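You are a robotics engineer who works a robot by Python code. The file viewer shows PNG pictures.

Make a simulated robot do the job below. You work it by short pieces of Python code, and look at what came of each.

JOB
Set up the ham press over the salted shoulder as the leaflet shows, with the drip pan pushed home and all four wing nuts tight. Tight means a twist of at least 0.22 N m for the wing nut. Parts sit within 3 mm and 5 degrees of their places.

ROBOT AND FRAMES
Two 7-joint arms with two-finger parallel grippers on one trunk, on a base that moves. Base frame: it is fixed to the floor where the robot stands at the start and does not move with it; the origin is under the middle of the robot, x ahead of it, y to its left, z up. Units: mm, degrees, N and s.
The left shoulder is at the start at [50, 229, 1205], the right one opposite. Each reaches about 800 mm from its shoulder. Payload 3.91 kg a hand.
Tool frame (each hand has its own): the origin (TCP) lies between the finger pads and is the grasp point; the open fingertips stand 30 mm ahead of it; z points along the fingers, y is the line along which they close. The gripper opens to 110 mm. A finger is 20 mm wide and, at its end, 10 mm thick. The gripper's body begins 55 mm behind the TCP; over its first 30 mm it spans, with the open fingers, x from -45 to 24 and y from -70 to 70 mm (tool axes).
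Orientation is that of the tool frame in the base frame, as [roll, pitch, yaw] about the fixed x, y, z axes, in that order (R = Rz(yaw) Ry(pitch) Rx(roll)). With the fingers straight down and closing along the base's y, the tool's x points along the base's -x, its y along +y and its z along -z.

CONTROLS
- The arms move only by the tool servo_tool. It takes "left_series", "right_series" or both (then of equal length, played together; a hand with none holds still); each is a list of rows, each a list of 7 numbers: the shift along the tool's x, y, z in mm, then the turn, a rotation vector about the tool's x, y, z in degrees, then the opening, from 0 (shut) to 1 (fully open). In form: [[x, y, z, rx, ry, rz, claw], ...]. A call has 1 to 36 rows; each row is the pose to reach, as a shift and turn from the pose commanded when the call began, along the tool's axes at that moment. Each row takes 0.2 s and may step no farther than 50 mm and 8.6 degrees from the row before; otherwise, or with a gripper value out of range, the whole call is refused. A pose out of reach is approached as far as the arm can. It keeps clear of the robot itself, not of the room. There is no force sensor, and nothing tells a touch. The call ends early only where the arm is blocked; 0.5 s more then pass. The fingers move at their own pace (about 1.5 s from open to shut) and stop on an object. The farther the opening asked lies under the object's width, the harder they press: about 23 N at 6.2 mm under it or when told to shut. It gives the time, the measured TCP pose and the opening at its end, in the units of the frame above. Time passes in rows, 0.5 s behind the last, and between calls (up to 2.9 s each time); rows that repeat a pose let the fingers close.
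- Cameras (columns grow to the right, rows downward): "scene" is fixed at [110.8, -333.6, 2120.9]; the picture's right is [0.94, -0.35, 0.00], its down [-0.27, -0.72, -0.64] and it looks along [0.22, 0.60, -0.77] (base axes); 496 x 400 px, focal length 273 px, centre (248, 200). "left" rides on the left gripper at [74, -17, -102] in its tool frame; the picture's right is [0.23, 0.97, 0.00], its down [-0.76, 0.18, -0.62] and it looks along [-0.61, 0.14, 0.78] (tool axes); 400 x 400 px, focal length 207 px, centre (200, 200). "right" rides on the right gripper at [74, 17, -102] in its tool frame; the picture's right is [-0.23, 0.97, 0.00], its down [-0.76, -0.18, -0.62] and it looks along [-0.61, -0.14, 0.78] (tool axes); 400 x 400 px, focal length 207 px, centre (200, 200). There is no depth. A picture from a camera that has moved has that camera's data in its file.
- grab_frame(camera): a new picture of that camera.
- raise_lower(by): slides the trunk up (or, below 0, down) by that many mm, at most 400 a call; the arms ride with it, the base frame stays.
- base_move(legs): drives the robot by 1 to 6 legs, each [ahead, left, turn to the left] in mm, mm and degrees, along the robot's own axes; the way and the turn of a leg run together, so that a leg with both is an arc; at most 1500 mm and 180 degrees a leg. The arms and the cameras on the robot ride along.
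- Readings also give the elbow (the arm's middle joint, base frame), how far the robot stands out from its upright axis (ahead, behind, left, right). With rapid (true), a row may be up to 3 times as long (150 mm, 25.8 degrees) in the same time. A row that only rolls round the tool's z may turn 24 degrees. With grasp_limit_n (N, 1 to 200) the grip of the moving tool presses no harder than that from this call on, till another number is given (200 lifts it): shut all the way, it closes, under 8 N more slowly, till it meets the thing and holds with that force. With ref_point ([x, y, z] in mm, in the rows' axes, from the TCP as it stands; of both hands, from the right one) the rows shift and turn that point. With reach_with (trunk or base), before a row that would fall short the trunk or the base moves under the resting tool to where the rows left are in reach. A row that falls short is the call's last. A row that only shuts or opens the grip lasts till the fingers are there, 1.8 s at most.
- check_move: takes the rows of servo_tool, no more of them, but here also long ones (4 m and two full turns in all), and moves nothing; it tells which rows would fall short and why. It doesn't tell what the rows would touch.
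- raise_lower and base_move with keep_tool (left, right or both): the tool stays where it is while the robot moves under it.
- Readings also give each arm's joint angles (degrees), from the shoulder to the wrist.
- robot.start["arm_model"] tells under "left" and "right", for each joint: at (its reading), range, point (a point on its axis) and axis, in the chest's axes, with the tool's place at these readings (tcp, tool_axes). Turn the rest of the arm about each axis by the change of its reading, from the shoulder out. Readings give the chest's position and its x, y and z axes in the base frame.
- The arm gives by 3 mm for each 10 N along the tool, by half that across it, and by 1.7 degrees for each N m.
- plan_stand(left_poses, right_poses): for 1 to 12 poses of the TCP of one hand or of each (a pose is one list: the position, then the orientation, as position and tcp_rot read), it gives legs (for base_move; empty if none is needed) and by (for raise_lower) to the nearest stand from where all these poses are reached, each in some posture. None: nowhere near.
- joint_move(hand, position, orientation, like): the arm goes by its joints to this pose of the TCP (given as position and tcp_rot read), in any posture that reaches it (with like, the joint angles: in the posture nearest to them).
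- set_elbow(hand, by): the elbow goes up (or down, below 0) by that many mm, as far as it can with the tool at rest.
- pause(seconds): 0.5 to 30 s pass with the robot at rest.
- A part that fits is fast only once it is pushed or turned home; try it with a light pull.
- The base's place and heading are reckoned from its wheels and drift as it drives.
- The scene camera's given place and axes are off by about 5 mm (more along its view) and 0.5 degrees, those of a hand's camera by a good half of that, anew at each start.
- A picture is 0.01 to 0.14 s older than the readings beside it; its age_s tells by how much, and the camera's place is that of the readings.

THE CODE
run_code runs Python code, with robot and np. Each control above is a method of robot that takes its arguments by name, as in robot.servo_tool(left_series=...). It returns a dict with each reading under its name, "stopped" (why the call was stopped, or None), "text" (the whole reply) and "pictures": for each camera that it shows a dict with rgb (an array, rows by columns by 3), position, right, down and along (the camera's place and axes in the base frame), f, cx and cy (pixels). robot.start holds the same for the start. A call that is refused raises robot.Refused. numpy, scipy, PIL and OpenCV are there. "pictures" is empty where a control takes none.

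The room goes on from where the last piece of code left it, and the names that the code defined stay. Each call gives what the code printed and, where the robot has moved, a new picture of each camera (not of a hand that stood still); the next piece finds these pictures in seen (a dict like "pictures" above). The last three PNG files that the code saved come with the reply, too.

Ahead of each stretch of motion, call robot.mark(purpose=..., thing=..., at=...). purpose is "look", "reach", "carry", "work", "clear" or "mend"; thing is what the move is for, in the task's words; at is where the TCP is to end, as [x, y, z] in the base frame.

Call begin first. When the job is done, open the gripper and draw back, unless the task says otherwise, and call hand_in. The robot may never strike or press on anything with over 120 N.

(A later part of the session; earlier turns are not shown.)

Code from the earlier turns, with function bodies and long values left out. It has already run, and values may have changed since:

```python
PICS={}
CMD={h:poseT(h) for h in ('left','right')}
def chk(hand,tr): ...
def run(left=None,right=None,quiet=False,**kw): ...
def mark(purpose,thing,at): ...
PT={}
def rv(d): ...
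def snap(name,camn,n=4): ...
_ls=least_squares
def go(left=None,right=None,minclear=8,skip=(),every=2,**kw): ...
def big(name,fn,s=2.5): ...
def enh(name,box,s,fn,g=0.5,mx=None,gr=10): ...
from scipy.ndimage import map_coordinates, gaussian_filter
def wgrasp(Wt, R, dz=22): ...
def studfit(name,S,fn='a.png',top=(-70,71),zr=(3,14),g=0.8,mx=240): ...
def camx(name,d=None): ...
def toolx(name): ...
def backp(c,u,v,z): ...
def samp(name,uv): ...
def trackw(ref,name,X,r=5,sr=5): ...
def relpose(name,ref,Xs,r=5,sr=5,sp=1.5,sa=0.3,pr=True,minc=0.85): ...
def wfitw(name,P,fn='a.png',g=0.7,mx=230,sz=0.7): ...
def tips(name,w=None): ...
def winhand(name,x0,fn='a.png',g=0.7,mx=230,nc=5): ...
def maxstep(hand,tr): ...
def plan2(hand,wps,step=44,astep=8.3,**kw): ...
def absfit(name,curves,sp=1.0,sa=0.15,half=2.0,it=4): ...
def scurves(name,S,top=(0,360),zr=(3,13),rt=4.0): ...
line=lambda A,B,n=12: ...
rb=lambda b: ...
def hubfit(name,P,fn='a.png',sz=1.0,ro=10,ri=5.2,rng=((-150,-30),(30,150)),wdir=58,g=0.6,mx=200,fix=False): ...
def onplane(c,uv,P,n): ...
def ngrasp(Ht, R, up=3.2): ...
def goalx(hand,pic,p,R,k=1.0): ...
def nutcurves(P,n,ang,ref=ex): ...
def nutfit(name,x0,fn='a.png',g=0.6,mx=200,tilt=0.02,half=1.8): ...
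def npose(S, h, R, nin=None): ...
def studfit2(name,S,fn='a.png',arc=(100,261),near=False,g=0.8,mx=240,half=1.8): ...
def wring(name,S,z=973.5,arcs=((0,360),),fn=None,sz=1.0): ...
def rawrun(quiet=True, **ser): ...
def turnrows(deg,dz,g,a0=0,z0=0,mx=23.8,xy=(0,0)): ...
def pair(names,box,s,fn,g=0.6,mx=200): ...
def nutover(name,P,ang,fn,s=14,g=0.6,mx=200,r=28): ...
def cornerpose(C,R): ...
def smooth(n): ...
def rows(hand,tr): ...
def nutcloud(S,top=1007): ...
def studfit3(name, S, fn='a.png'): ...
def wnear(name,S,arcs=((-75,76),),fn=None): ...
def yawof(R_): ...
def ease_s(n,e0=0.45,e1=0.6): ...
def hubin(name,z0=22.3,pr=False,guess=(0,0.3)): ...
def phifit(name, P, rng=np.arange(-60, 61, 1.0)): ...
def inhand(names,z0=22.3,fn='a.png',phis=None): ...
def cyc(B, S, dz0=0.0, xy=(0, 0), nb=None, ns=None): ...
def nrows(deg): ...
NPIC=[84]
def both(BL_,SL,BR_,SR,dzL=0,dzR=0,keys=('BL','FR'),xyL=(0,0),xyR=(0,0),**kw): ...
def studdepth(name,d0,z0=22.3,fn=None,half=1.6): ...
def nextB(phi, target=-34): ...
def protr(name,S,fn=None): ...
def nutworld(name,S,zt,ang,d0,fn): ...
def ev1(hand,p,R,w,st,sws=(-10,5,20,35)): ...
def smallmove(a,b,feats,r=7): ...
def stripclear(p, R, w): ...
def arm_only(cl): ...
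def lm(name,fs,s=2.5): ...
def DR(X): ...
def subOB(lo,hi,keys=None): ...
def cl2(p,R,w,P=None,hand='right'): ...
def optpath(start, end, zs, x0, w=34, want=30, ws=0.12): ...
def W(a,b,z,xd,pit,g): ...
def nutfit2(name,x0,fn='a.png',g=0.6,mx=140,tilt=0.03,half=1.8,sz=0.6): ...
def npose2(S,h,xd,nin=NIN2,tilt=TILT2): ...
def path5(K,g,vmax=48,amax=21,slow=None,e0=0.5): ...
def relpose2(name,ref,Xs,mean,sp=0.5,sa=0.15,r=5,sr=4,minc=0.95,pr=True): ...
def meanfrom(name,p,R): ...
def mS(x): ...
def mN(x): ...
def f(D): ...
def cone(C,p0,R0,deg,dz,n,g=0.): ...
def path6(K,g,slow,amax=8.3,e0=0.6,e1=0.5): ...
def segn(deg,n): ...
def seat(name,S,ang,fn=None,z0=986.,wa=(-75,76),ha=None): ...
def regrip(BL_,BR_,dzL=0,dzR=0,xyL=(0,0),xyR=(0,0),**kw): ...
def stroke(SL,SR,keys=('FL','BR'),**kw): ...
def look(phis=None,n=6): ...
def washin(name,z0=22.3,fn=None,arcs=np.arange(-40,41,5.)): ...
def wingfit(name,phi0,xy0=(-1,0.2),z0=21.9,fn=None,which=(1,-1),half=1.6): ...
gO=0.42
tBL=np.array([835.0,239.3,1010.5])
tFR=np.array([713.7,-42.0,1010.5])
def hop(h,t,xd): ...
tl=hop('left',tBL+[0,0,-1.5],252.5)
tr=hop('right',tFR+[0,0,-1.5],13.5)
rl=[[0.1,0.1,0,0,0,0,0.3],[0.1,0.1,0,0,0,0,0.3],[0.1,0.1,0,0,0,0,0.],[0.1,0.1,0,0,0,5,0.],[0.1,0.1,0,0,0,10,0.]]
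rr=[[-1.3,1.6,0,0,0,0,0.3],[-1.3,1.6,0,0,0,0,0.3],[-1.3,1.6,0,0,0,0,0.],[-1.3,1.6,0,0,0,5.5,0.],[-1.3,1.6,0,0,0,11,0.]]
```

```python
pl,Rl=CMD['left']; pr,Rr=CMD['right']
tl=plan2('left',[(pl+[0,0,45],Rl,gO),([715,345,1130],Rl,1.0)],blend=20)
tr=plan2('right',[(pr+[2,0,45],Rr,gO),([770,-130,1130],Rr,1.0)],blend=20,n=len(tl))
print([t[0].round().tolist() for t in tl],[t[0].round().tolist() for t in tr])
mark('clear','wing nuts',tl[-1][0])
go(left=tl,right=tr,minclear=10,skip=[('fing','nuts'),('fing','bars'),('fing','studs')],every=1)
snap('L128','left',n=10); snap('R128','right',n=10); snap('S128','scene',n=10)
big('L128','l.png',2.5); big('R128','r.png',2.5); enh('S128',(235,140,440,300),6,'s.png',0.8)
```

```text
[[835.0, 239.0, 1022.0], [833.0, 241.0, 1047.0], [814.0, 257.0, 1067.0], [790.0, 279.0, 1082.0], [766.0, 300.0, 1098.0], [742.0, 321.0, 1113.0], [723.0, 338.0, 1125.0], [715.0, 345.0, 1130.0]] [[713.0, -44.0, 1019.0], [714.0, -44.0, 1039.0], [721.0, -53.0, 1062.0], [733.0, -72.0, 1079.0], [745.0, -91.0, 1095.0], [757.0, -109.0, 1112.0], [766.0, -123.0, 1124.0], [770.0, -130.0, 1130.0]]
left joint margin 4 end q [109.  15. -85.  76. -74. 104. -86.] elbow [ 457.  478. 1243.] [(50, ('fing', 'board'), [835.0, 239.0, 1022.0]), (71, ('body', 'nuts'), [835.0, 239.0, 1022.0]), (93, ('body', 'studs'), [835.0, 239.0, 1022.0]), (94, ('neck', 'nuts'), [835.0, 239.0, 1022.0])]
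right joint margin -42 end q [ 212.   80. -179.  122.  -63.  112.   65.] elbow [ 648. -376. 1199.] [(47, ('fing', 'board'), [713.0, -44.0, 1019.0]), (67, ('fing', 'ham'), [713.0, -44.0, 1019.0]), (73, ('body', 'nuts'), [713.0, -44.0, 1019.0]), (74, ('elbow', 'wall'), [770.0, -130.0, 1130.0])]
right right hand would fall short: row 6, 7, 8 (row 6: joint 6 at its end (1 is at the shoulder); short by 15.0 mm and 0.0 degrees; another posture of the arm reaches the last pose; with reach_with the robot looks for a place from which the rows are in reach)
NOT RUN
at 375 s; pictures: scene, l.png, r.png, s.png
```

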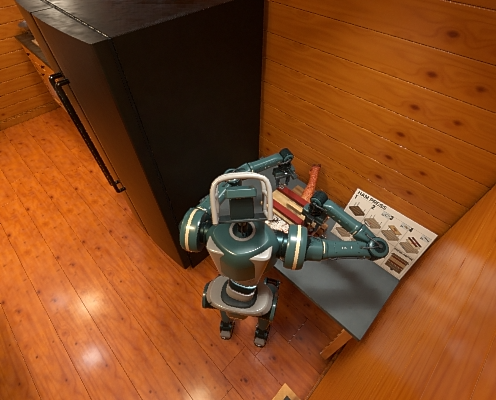

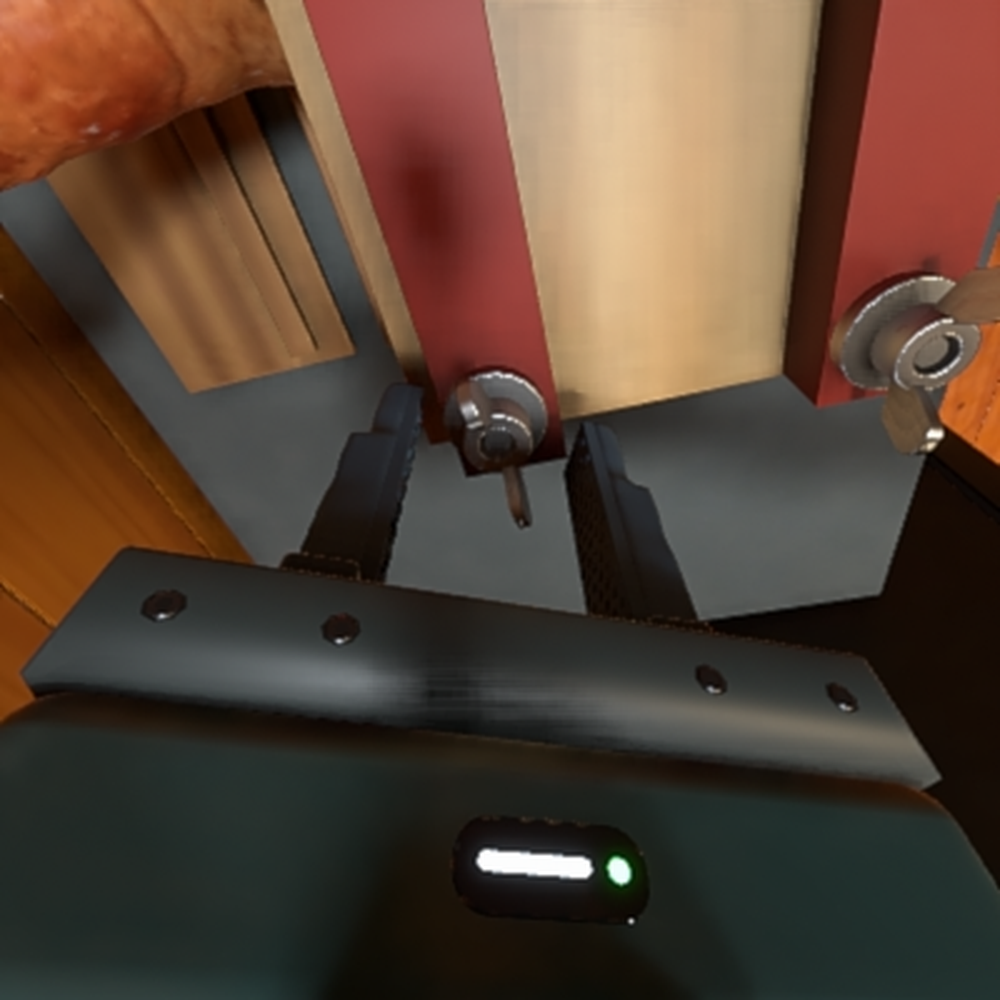

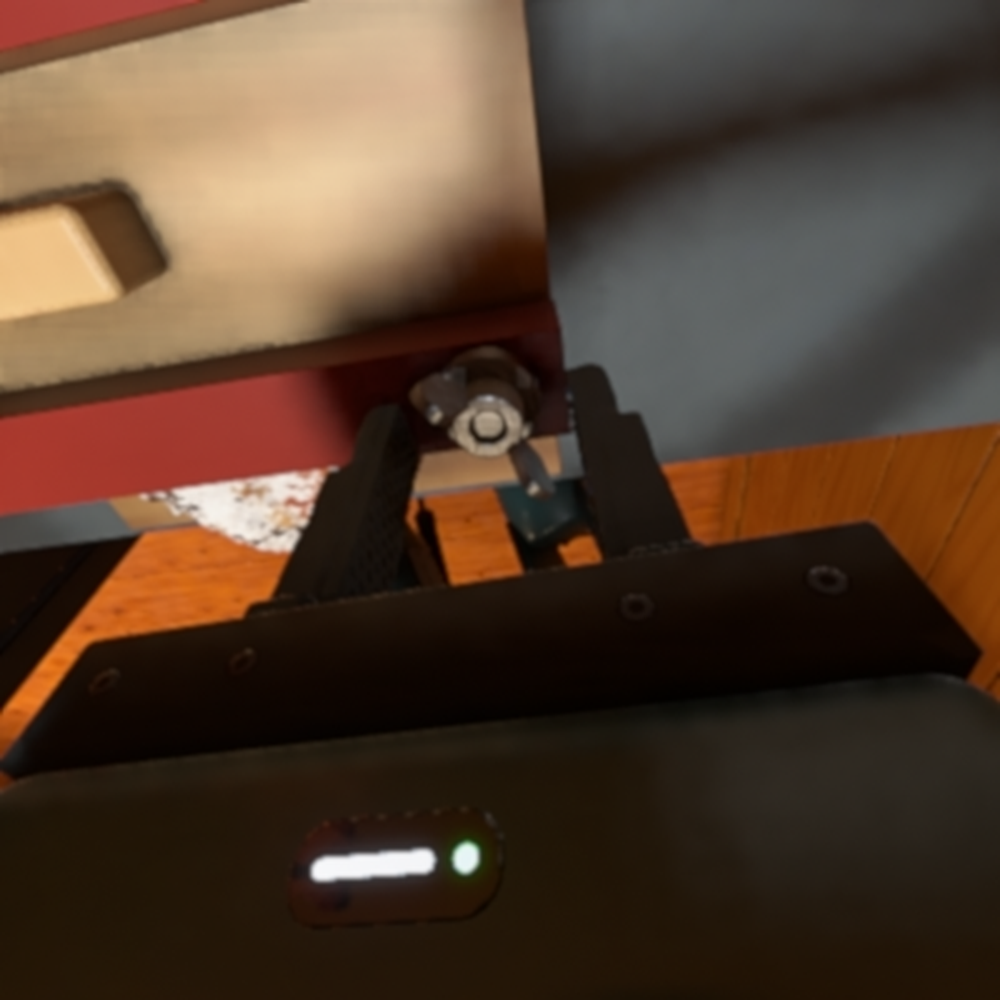

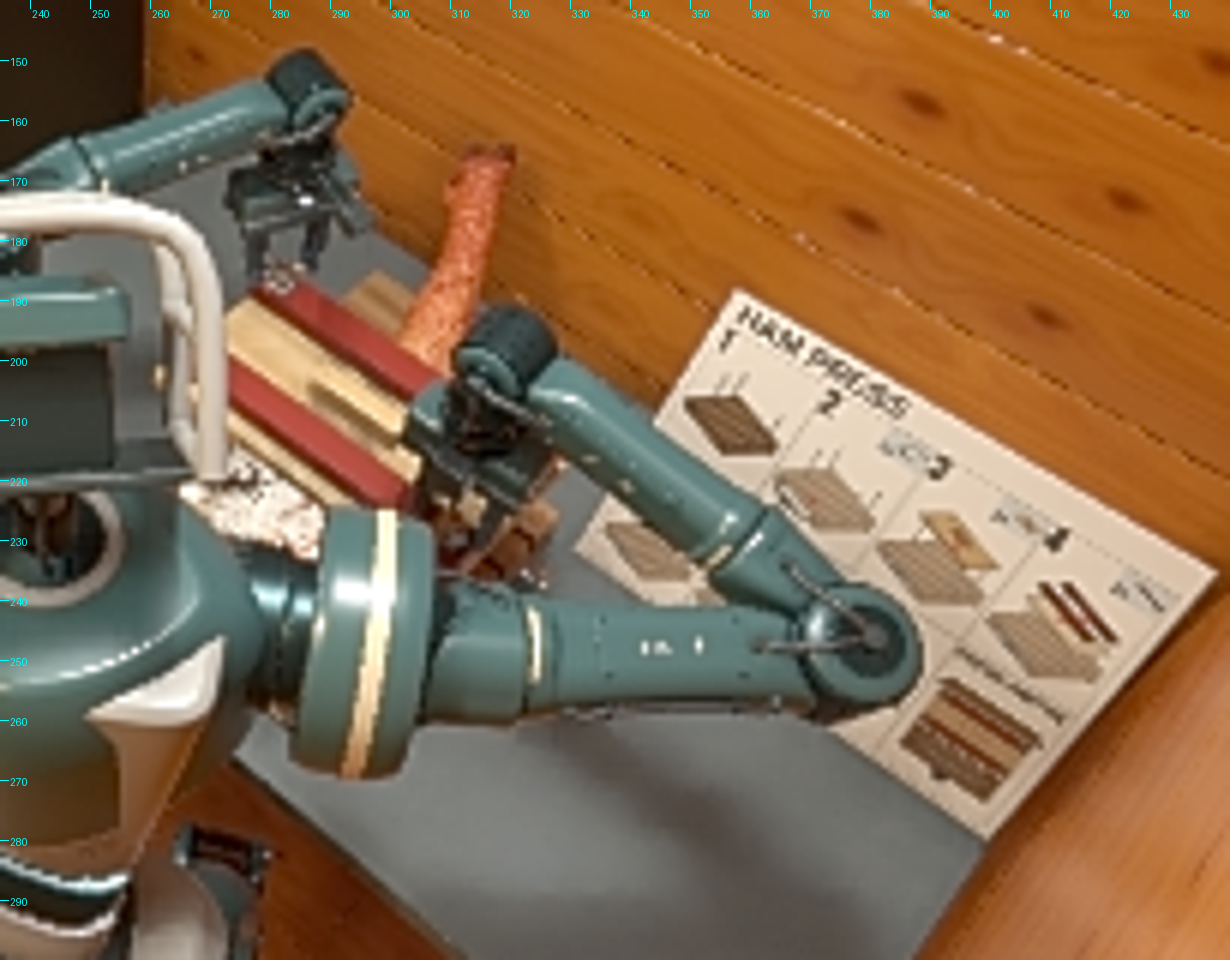

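```python
ok=False
for lean,tgt in ((16,[775,-120,1120]),(24,[780,-110,1120]),(16,[790,-110,1095]),(24,[800,-100,1095])):
    Rt=rv([lean,0,0])@Rr
    tr=plan2('right',[(pr+[2,0,45],Rr,gO),(tgt,Rt,1.0)],blend=20,n=len(tl)); c=chk('right',tr); print(lean,tgt,Rt[:,2].round(2),maxstep('right',tr),c)
    if c=='every row is in reach' and maxstep('right',tr)[1]<8.55: ok=True; break
if ok and chk('left',tl)=='every row is in reach':
    mark('clear','wing nuts',tl[-1][0])
    run(left=tl,right=tr)
    snap('L129','left',n=10); snap('R129','right',n=10); snap('S129','scene',n=10)
    big('L129','l.png',2.5); big('R129','r.png',2.5); enh('S129',(235,140,440,300),6,'s.png',0.8)
```

```text
16 [775, -120, 1120] [ 0.    0.28 -0.96] (np.float64(26.19628565412976), np.float64(3.571027260540218)) every row is in reach
t 377.0 stopped None base [329.75  55.12] 32.6 chest z 1137.5 out [532.0, 295.0, 350.0, 599.0]
left [ 715.98  344.62 1130.1 ] [-180.    -0.1 -117.5] w 110.0 elb [ 458.83  477.74 1241.2 ] q [109.5, 14.3, -84.7, 74.9, -73.8, 104.3, -86.6]
right [ 774.1  -118.15 1121.1 ] [-163.8   -0.7    2.5] w 109.6 elb [ 621.39 -392.97 1172.  ] q [71.2, 102.0, -38.9, 122.0, -59.5, 100.8, 59.4]
left err [ 0.98 -0.38  0.1 ] [-0.09, 0.05, 0.0]
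right err [-0.9   1.85  1.1 ] [0.21, -0.0, 0.1]
at 377 s; pictures: scene, right, left, l.png, r.png, s.png
```

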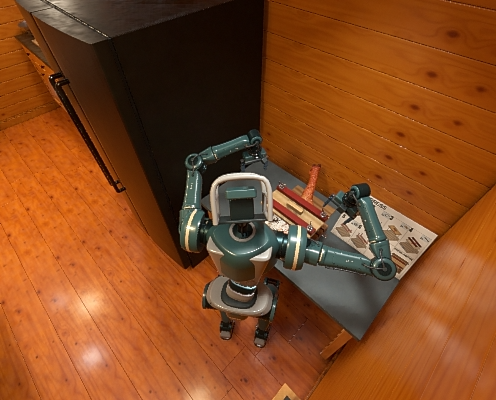

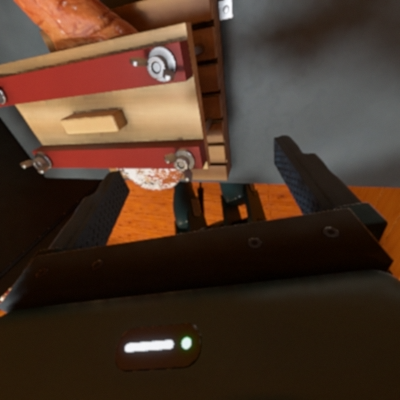

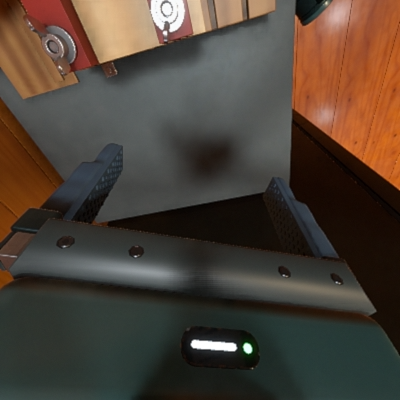

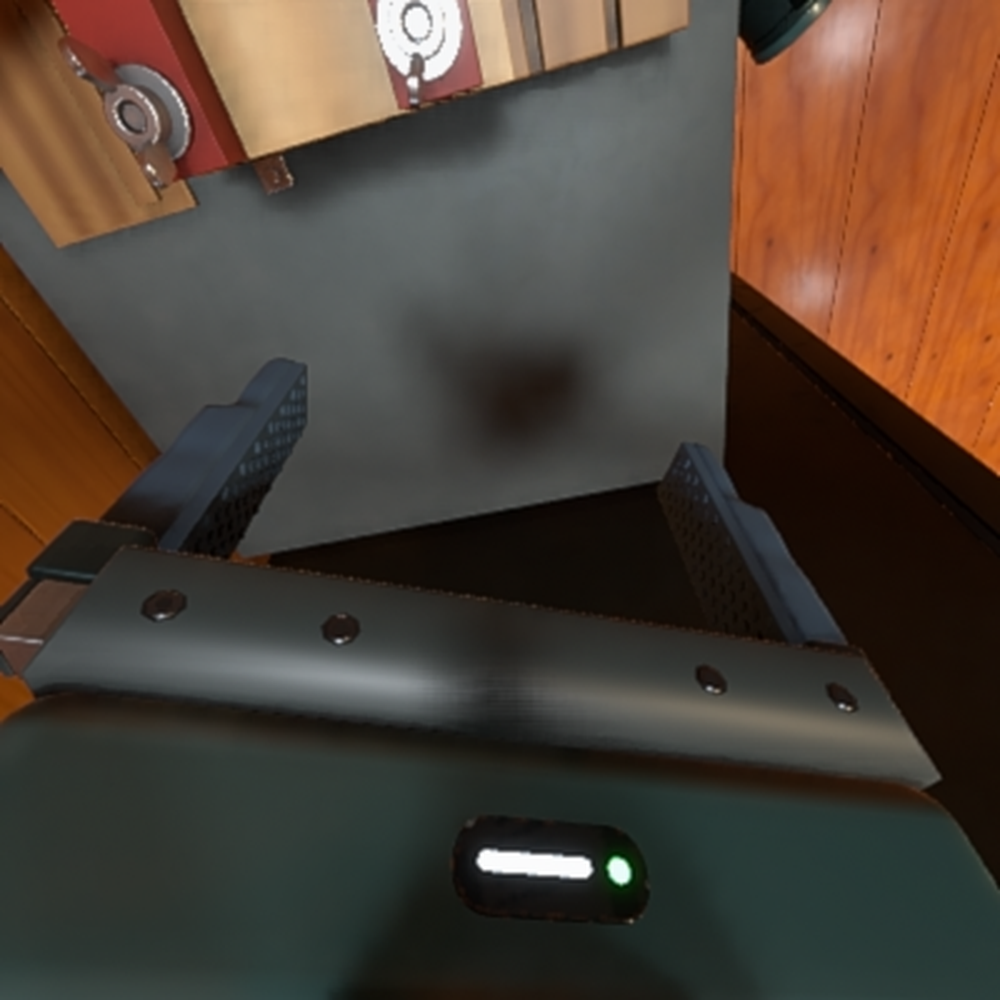

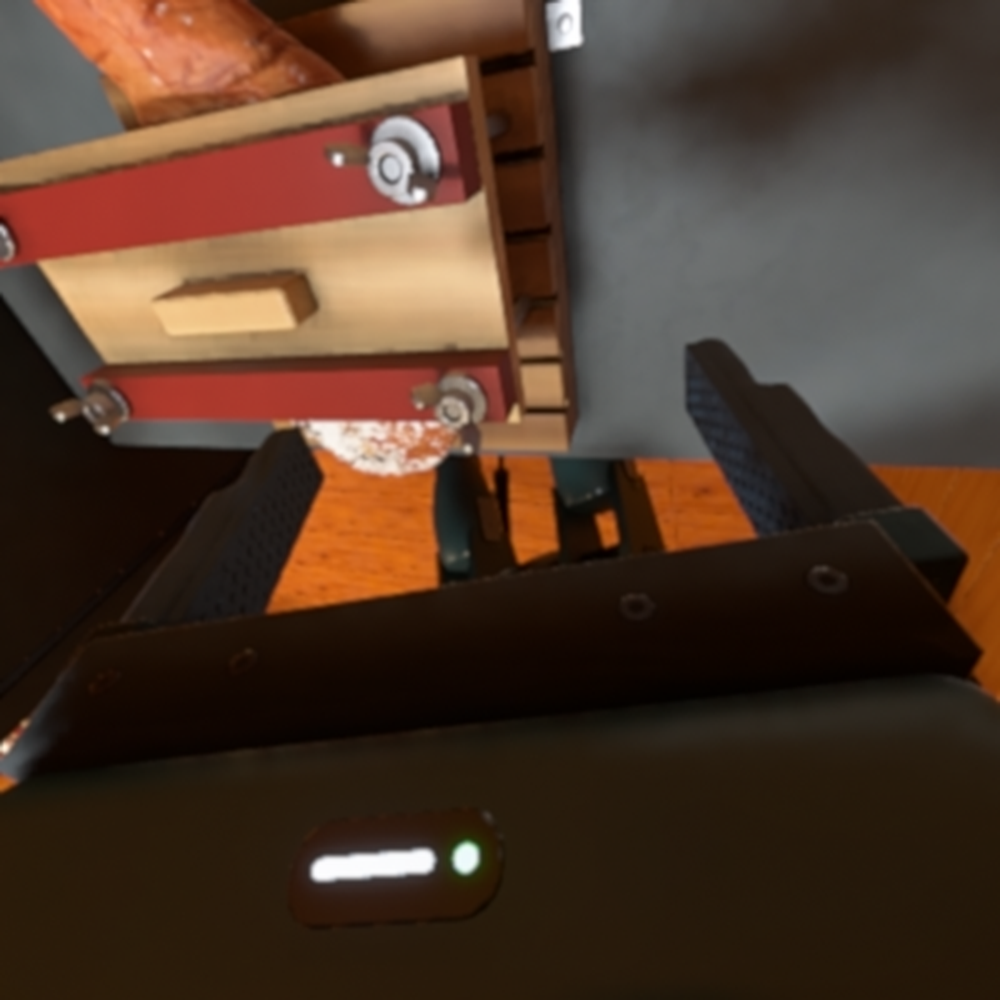

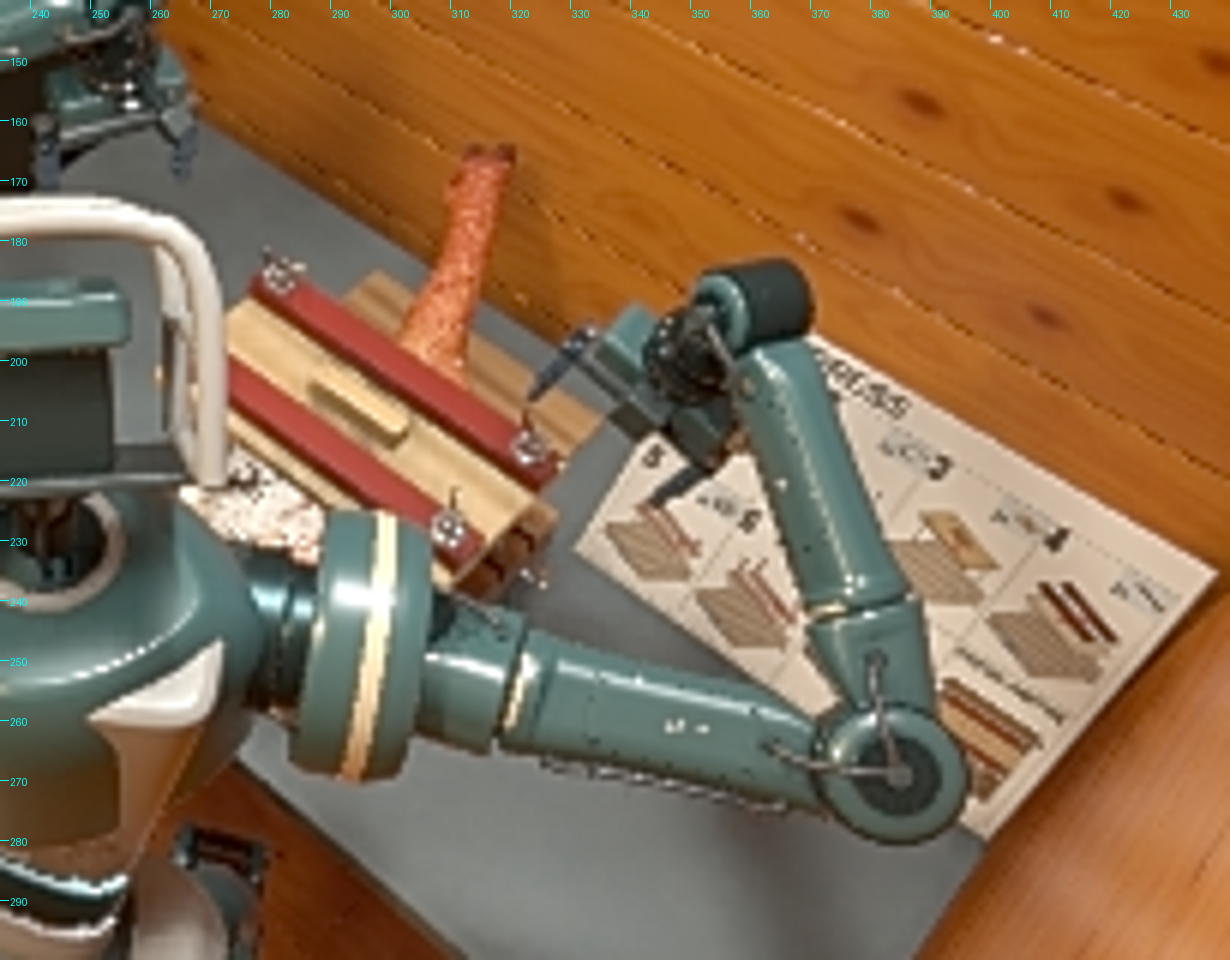

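```python
def shiftS(a,b,u,v,r=5):
    A=PICS[a]['rgb'].astype(float).mean(2);B_=PICS[b]['rgb'].astype(float).mean(2)
    yy,xx=np.mgrid[-r:r+1,-r:r+1]; t=map_coordinates(A,[yy+v-.5,xx+u-.5],order=3)
    def f(x):
        w=map_coordinates(B_,[yy+x[1]-.5,xx+x[0]-.5],order=3); return ((w-w.mean())/w.std()-(t-t.mean())/t.std()).ravel()
    q=_ls(f,np.array([u,v],float),diff_step=1e-4); return (q.x-[u,v]).round(2),round(q.cost,1)
print('shank',shiftS('S0','S129',316,168),'leaflet',shiftS('S0','S129',333,231),shiftS('S0','S129',432,236))
for s in ('S10','S11','S12','S13','S14','S15','S16','S20','S24'): print(s,'pan tab',shiftS(s,'S92',267,248,4))
pair(['S11','S16','S92'],(250,232,296,270),9,'a.png',0.8,240)
c=camx('L113'); print(backp(c,[111/2,91/2],[181/2,234/2],781.7),PT['dFLt'],PT['dFRt'])
enh('L113',(30,70,90,135),12,'b.png',0.7,200)
```

```text
shank (array([-0.08,  0.12]), np.float64(4.6)) leaflet (array([-0.01, -0.01]), np.float64(0.3)) (array([ 0., -0.]), np.float64(0.0))
S10 pan tab (array([ 0.98, -0.16]), np.float64(76.0))
S11 pan tab (array([ 1.01, -0.02]), np.float64(71.3))
S12 pan tab (array([1.57, 0.55]), np.float64(78.7))
S13 pan tab (array([4.4 , 1.81]), np.float64(74.0))
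S14 pan tab (array([2.06, 1.34]), np.float64(64.2))
S15 pan tab (array([1.7 , 1.27]), np.float64(55.6))
S16 pan tab (array([ 0.76, -0.09]), np.float64(39.3))
S20 pan tab (array([-0.06, -0.03]), np.float64(7.4))
S24 pan tab (array([-0.09, -0.06]), np.float64(8.1))
[[546.54 124.79 781.7 ]
 [545.48  75.89 781.7 ]] [577.73 265.86 818.68] [572.14 -63.48 818.78]
at 377 s; pictures: a.png, b.png
```

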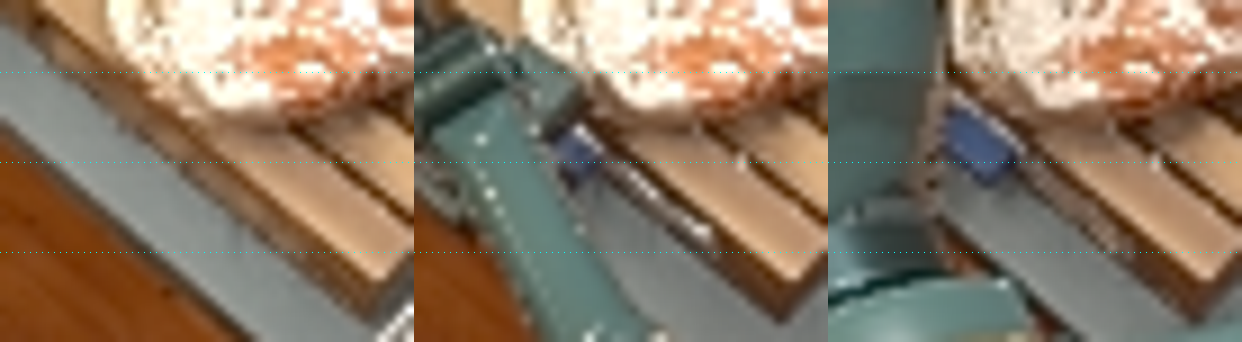

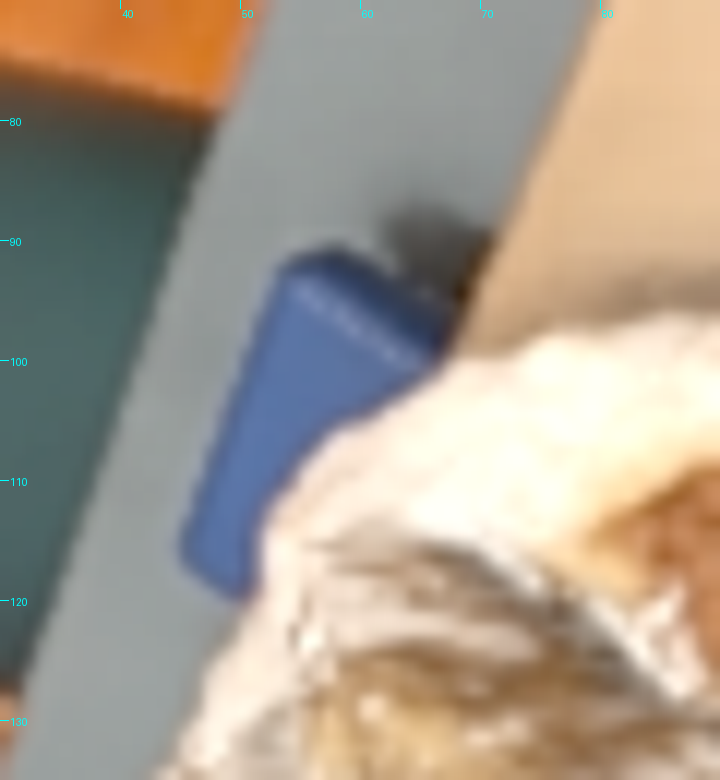

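Request:
hand_in()

```text
Handed in.
```

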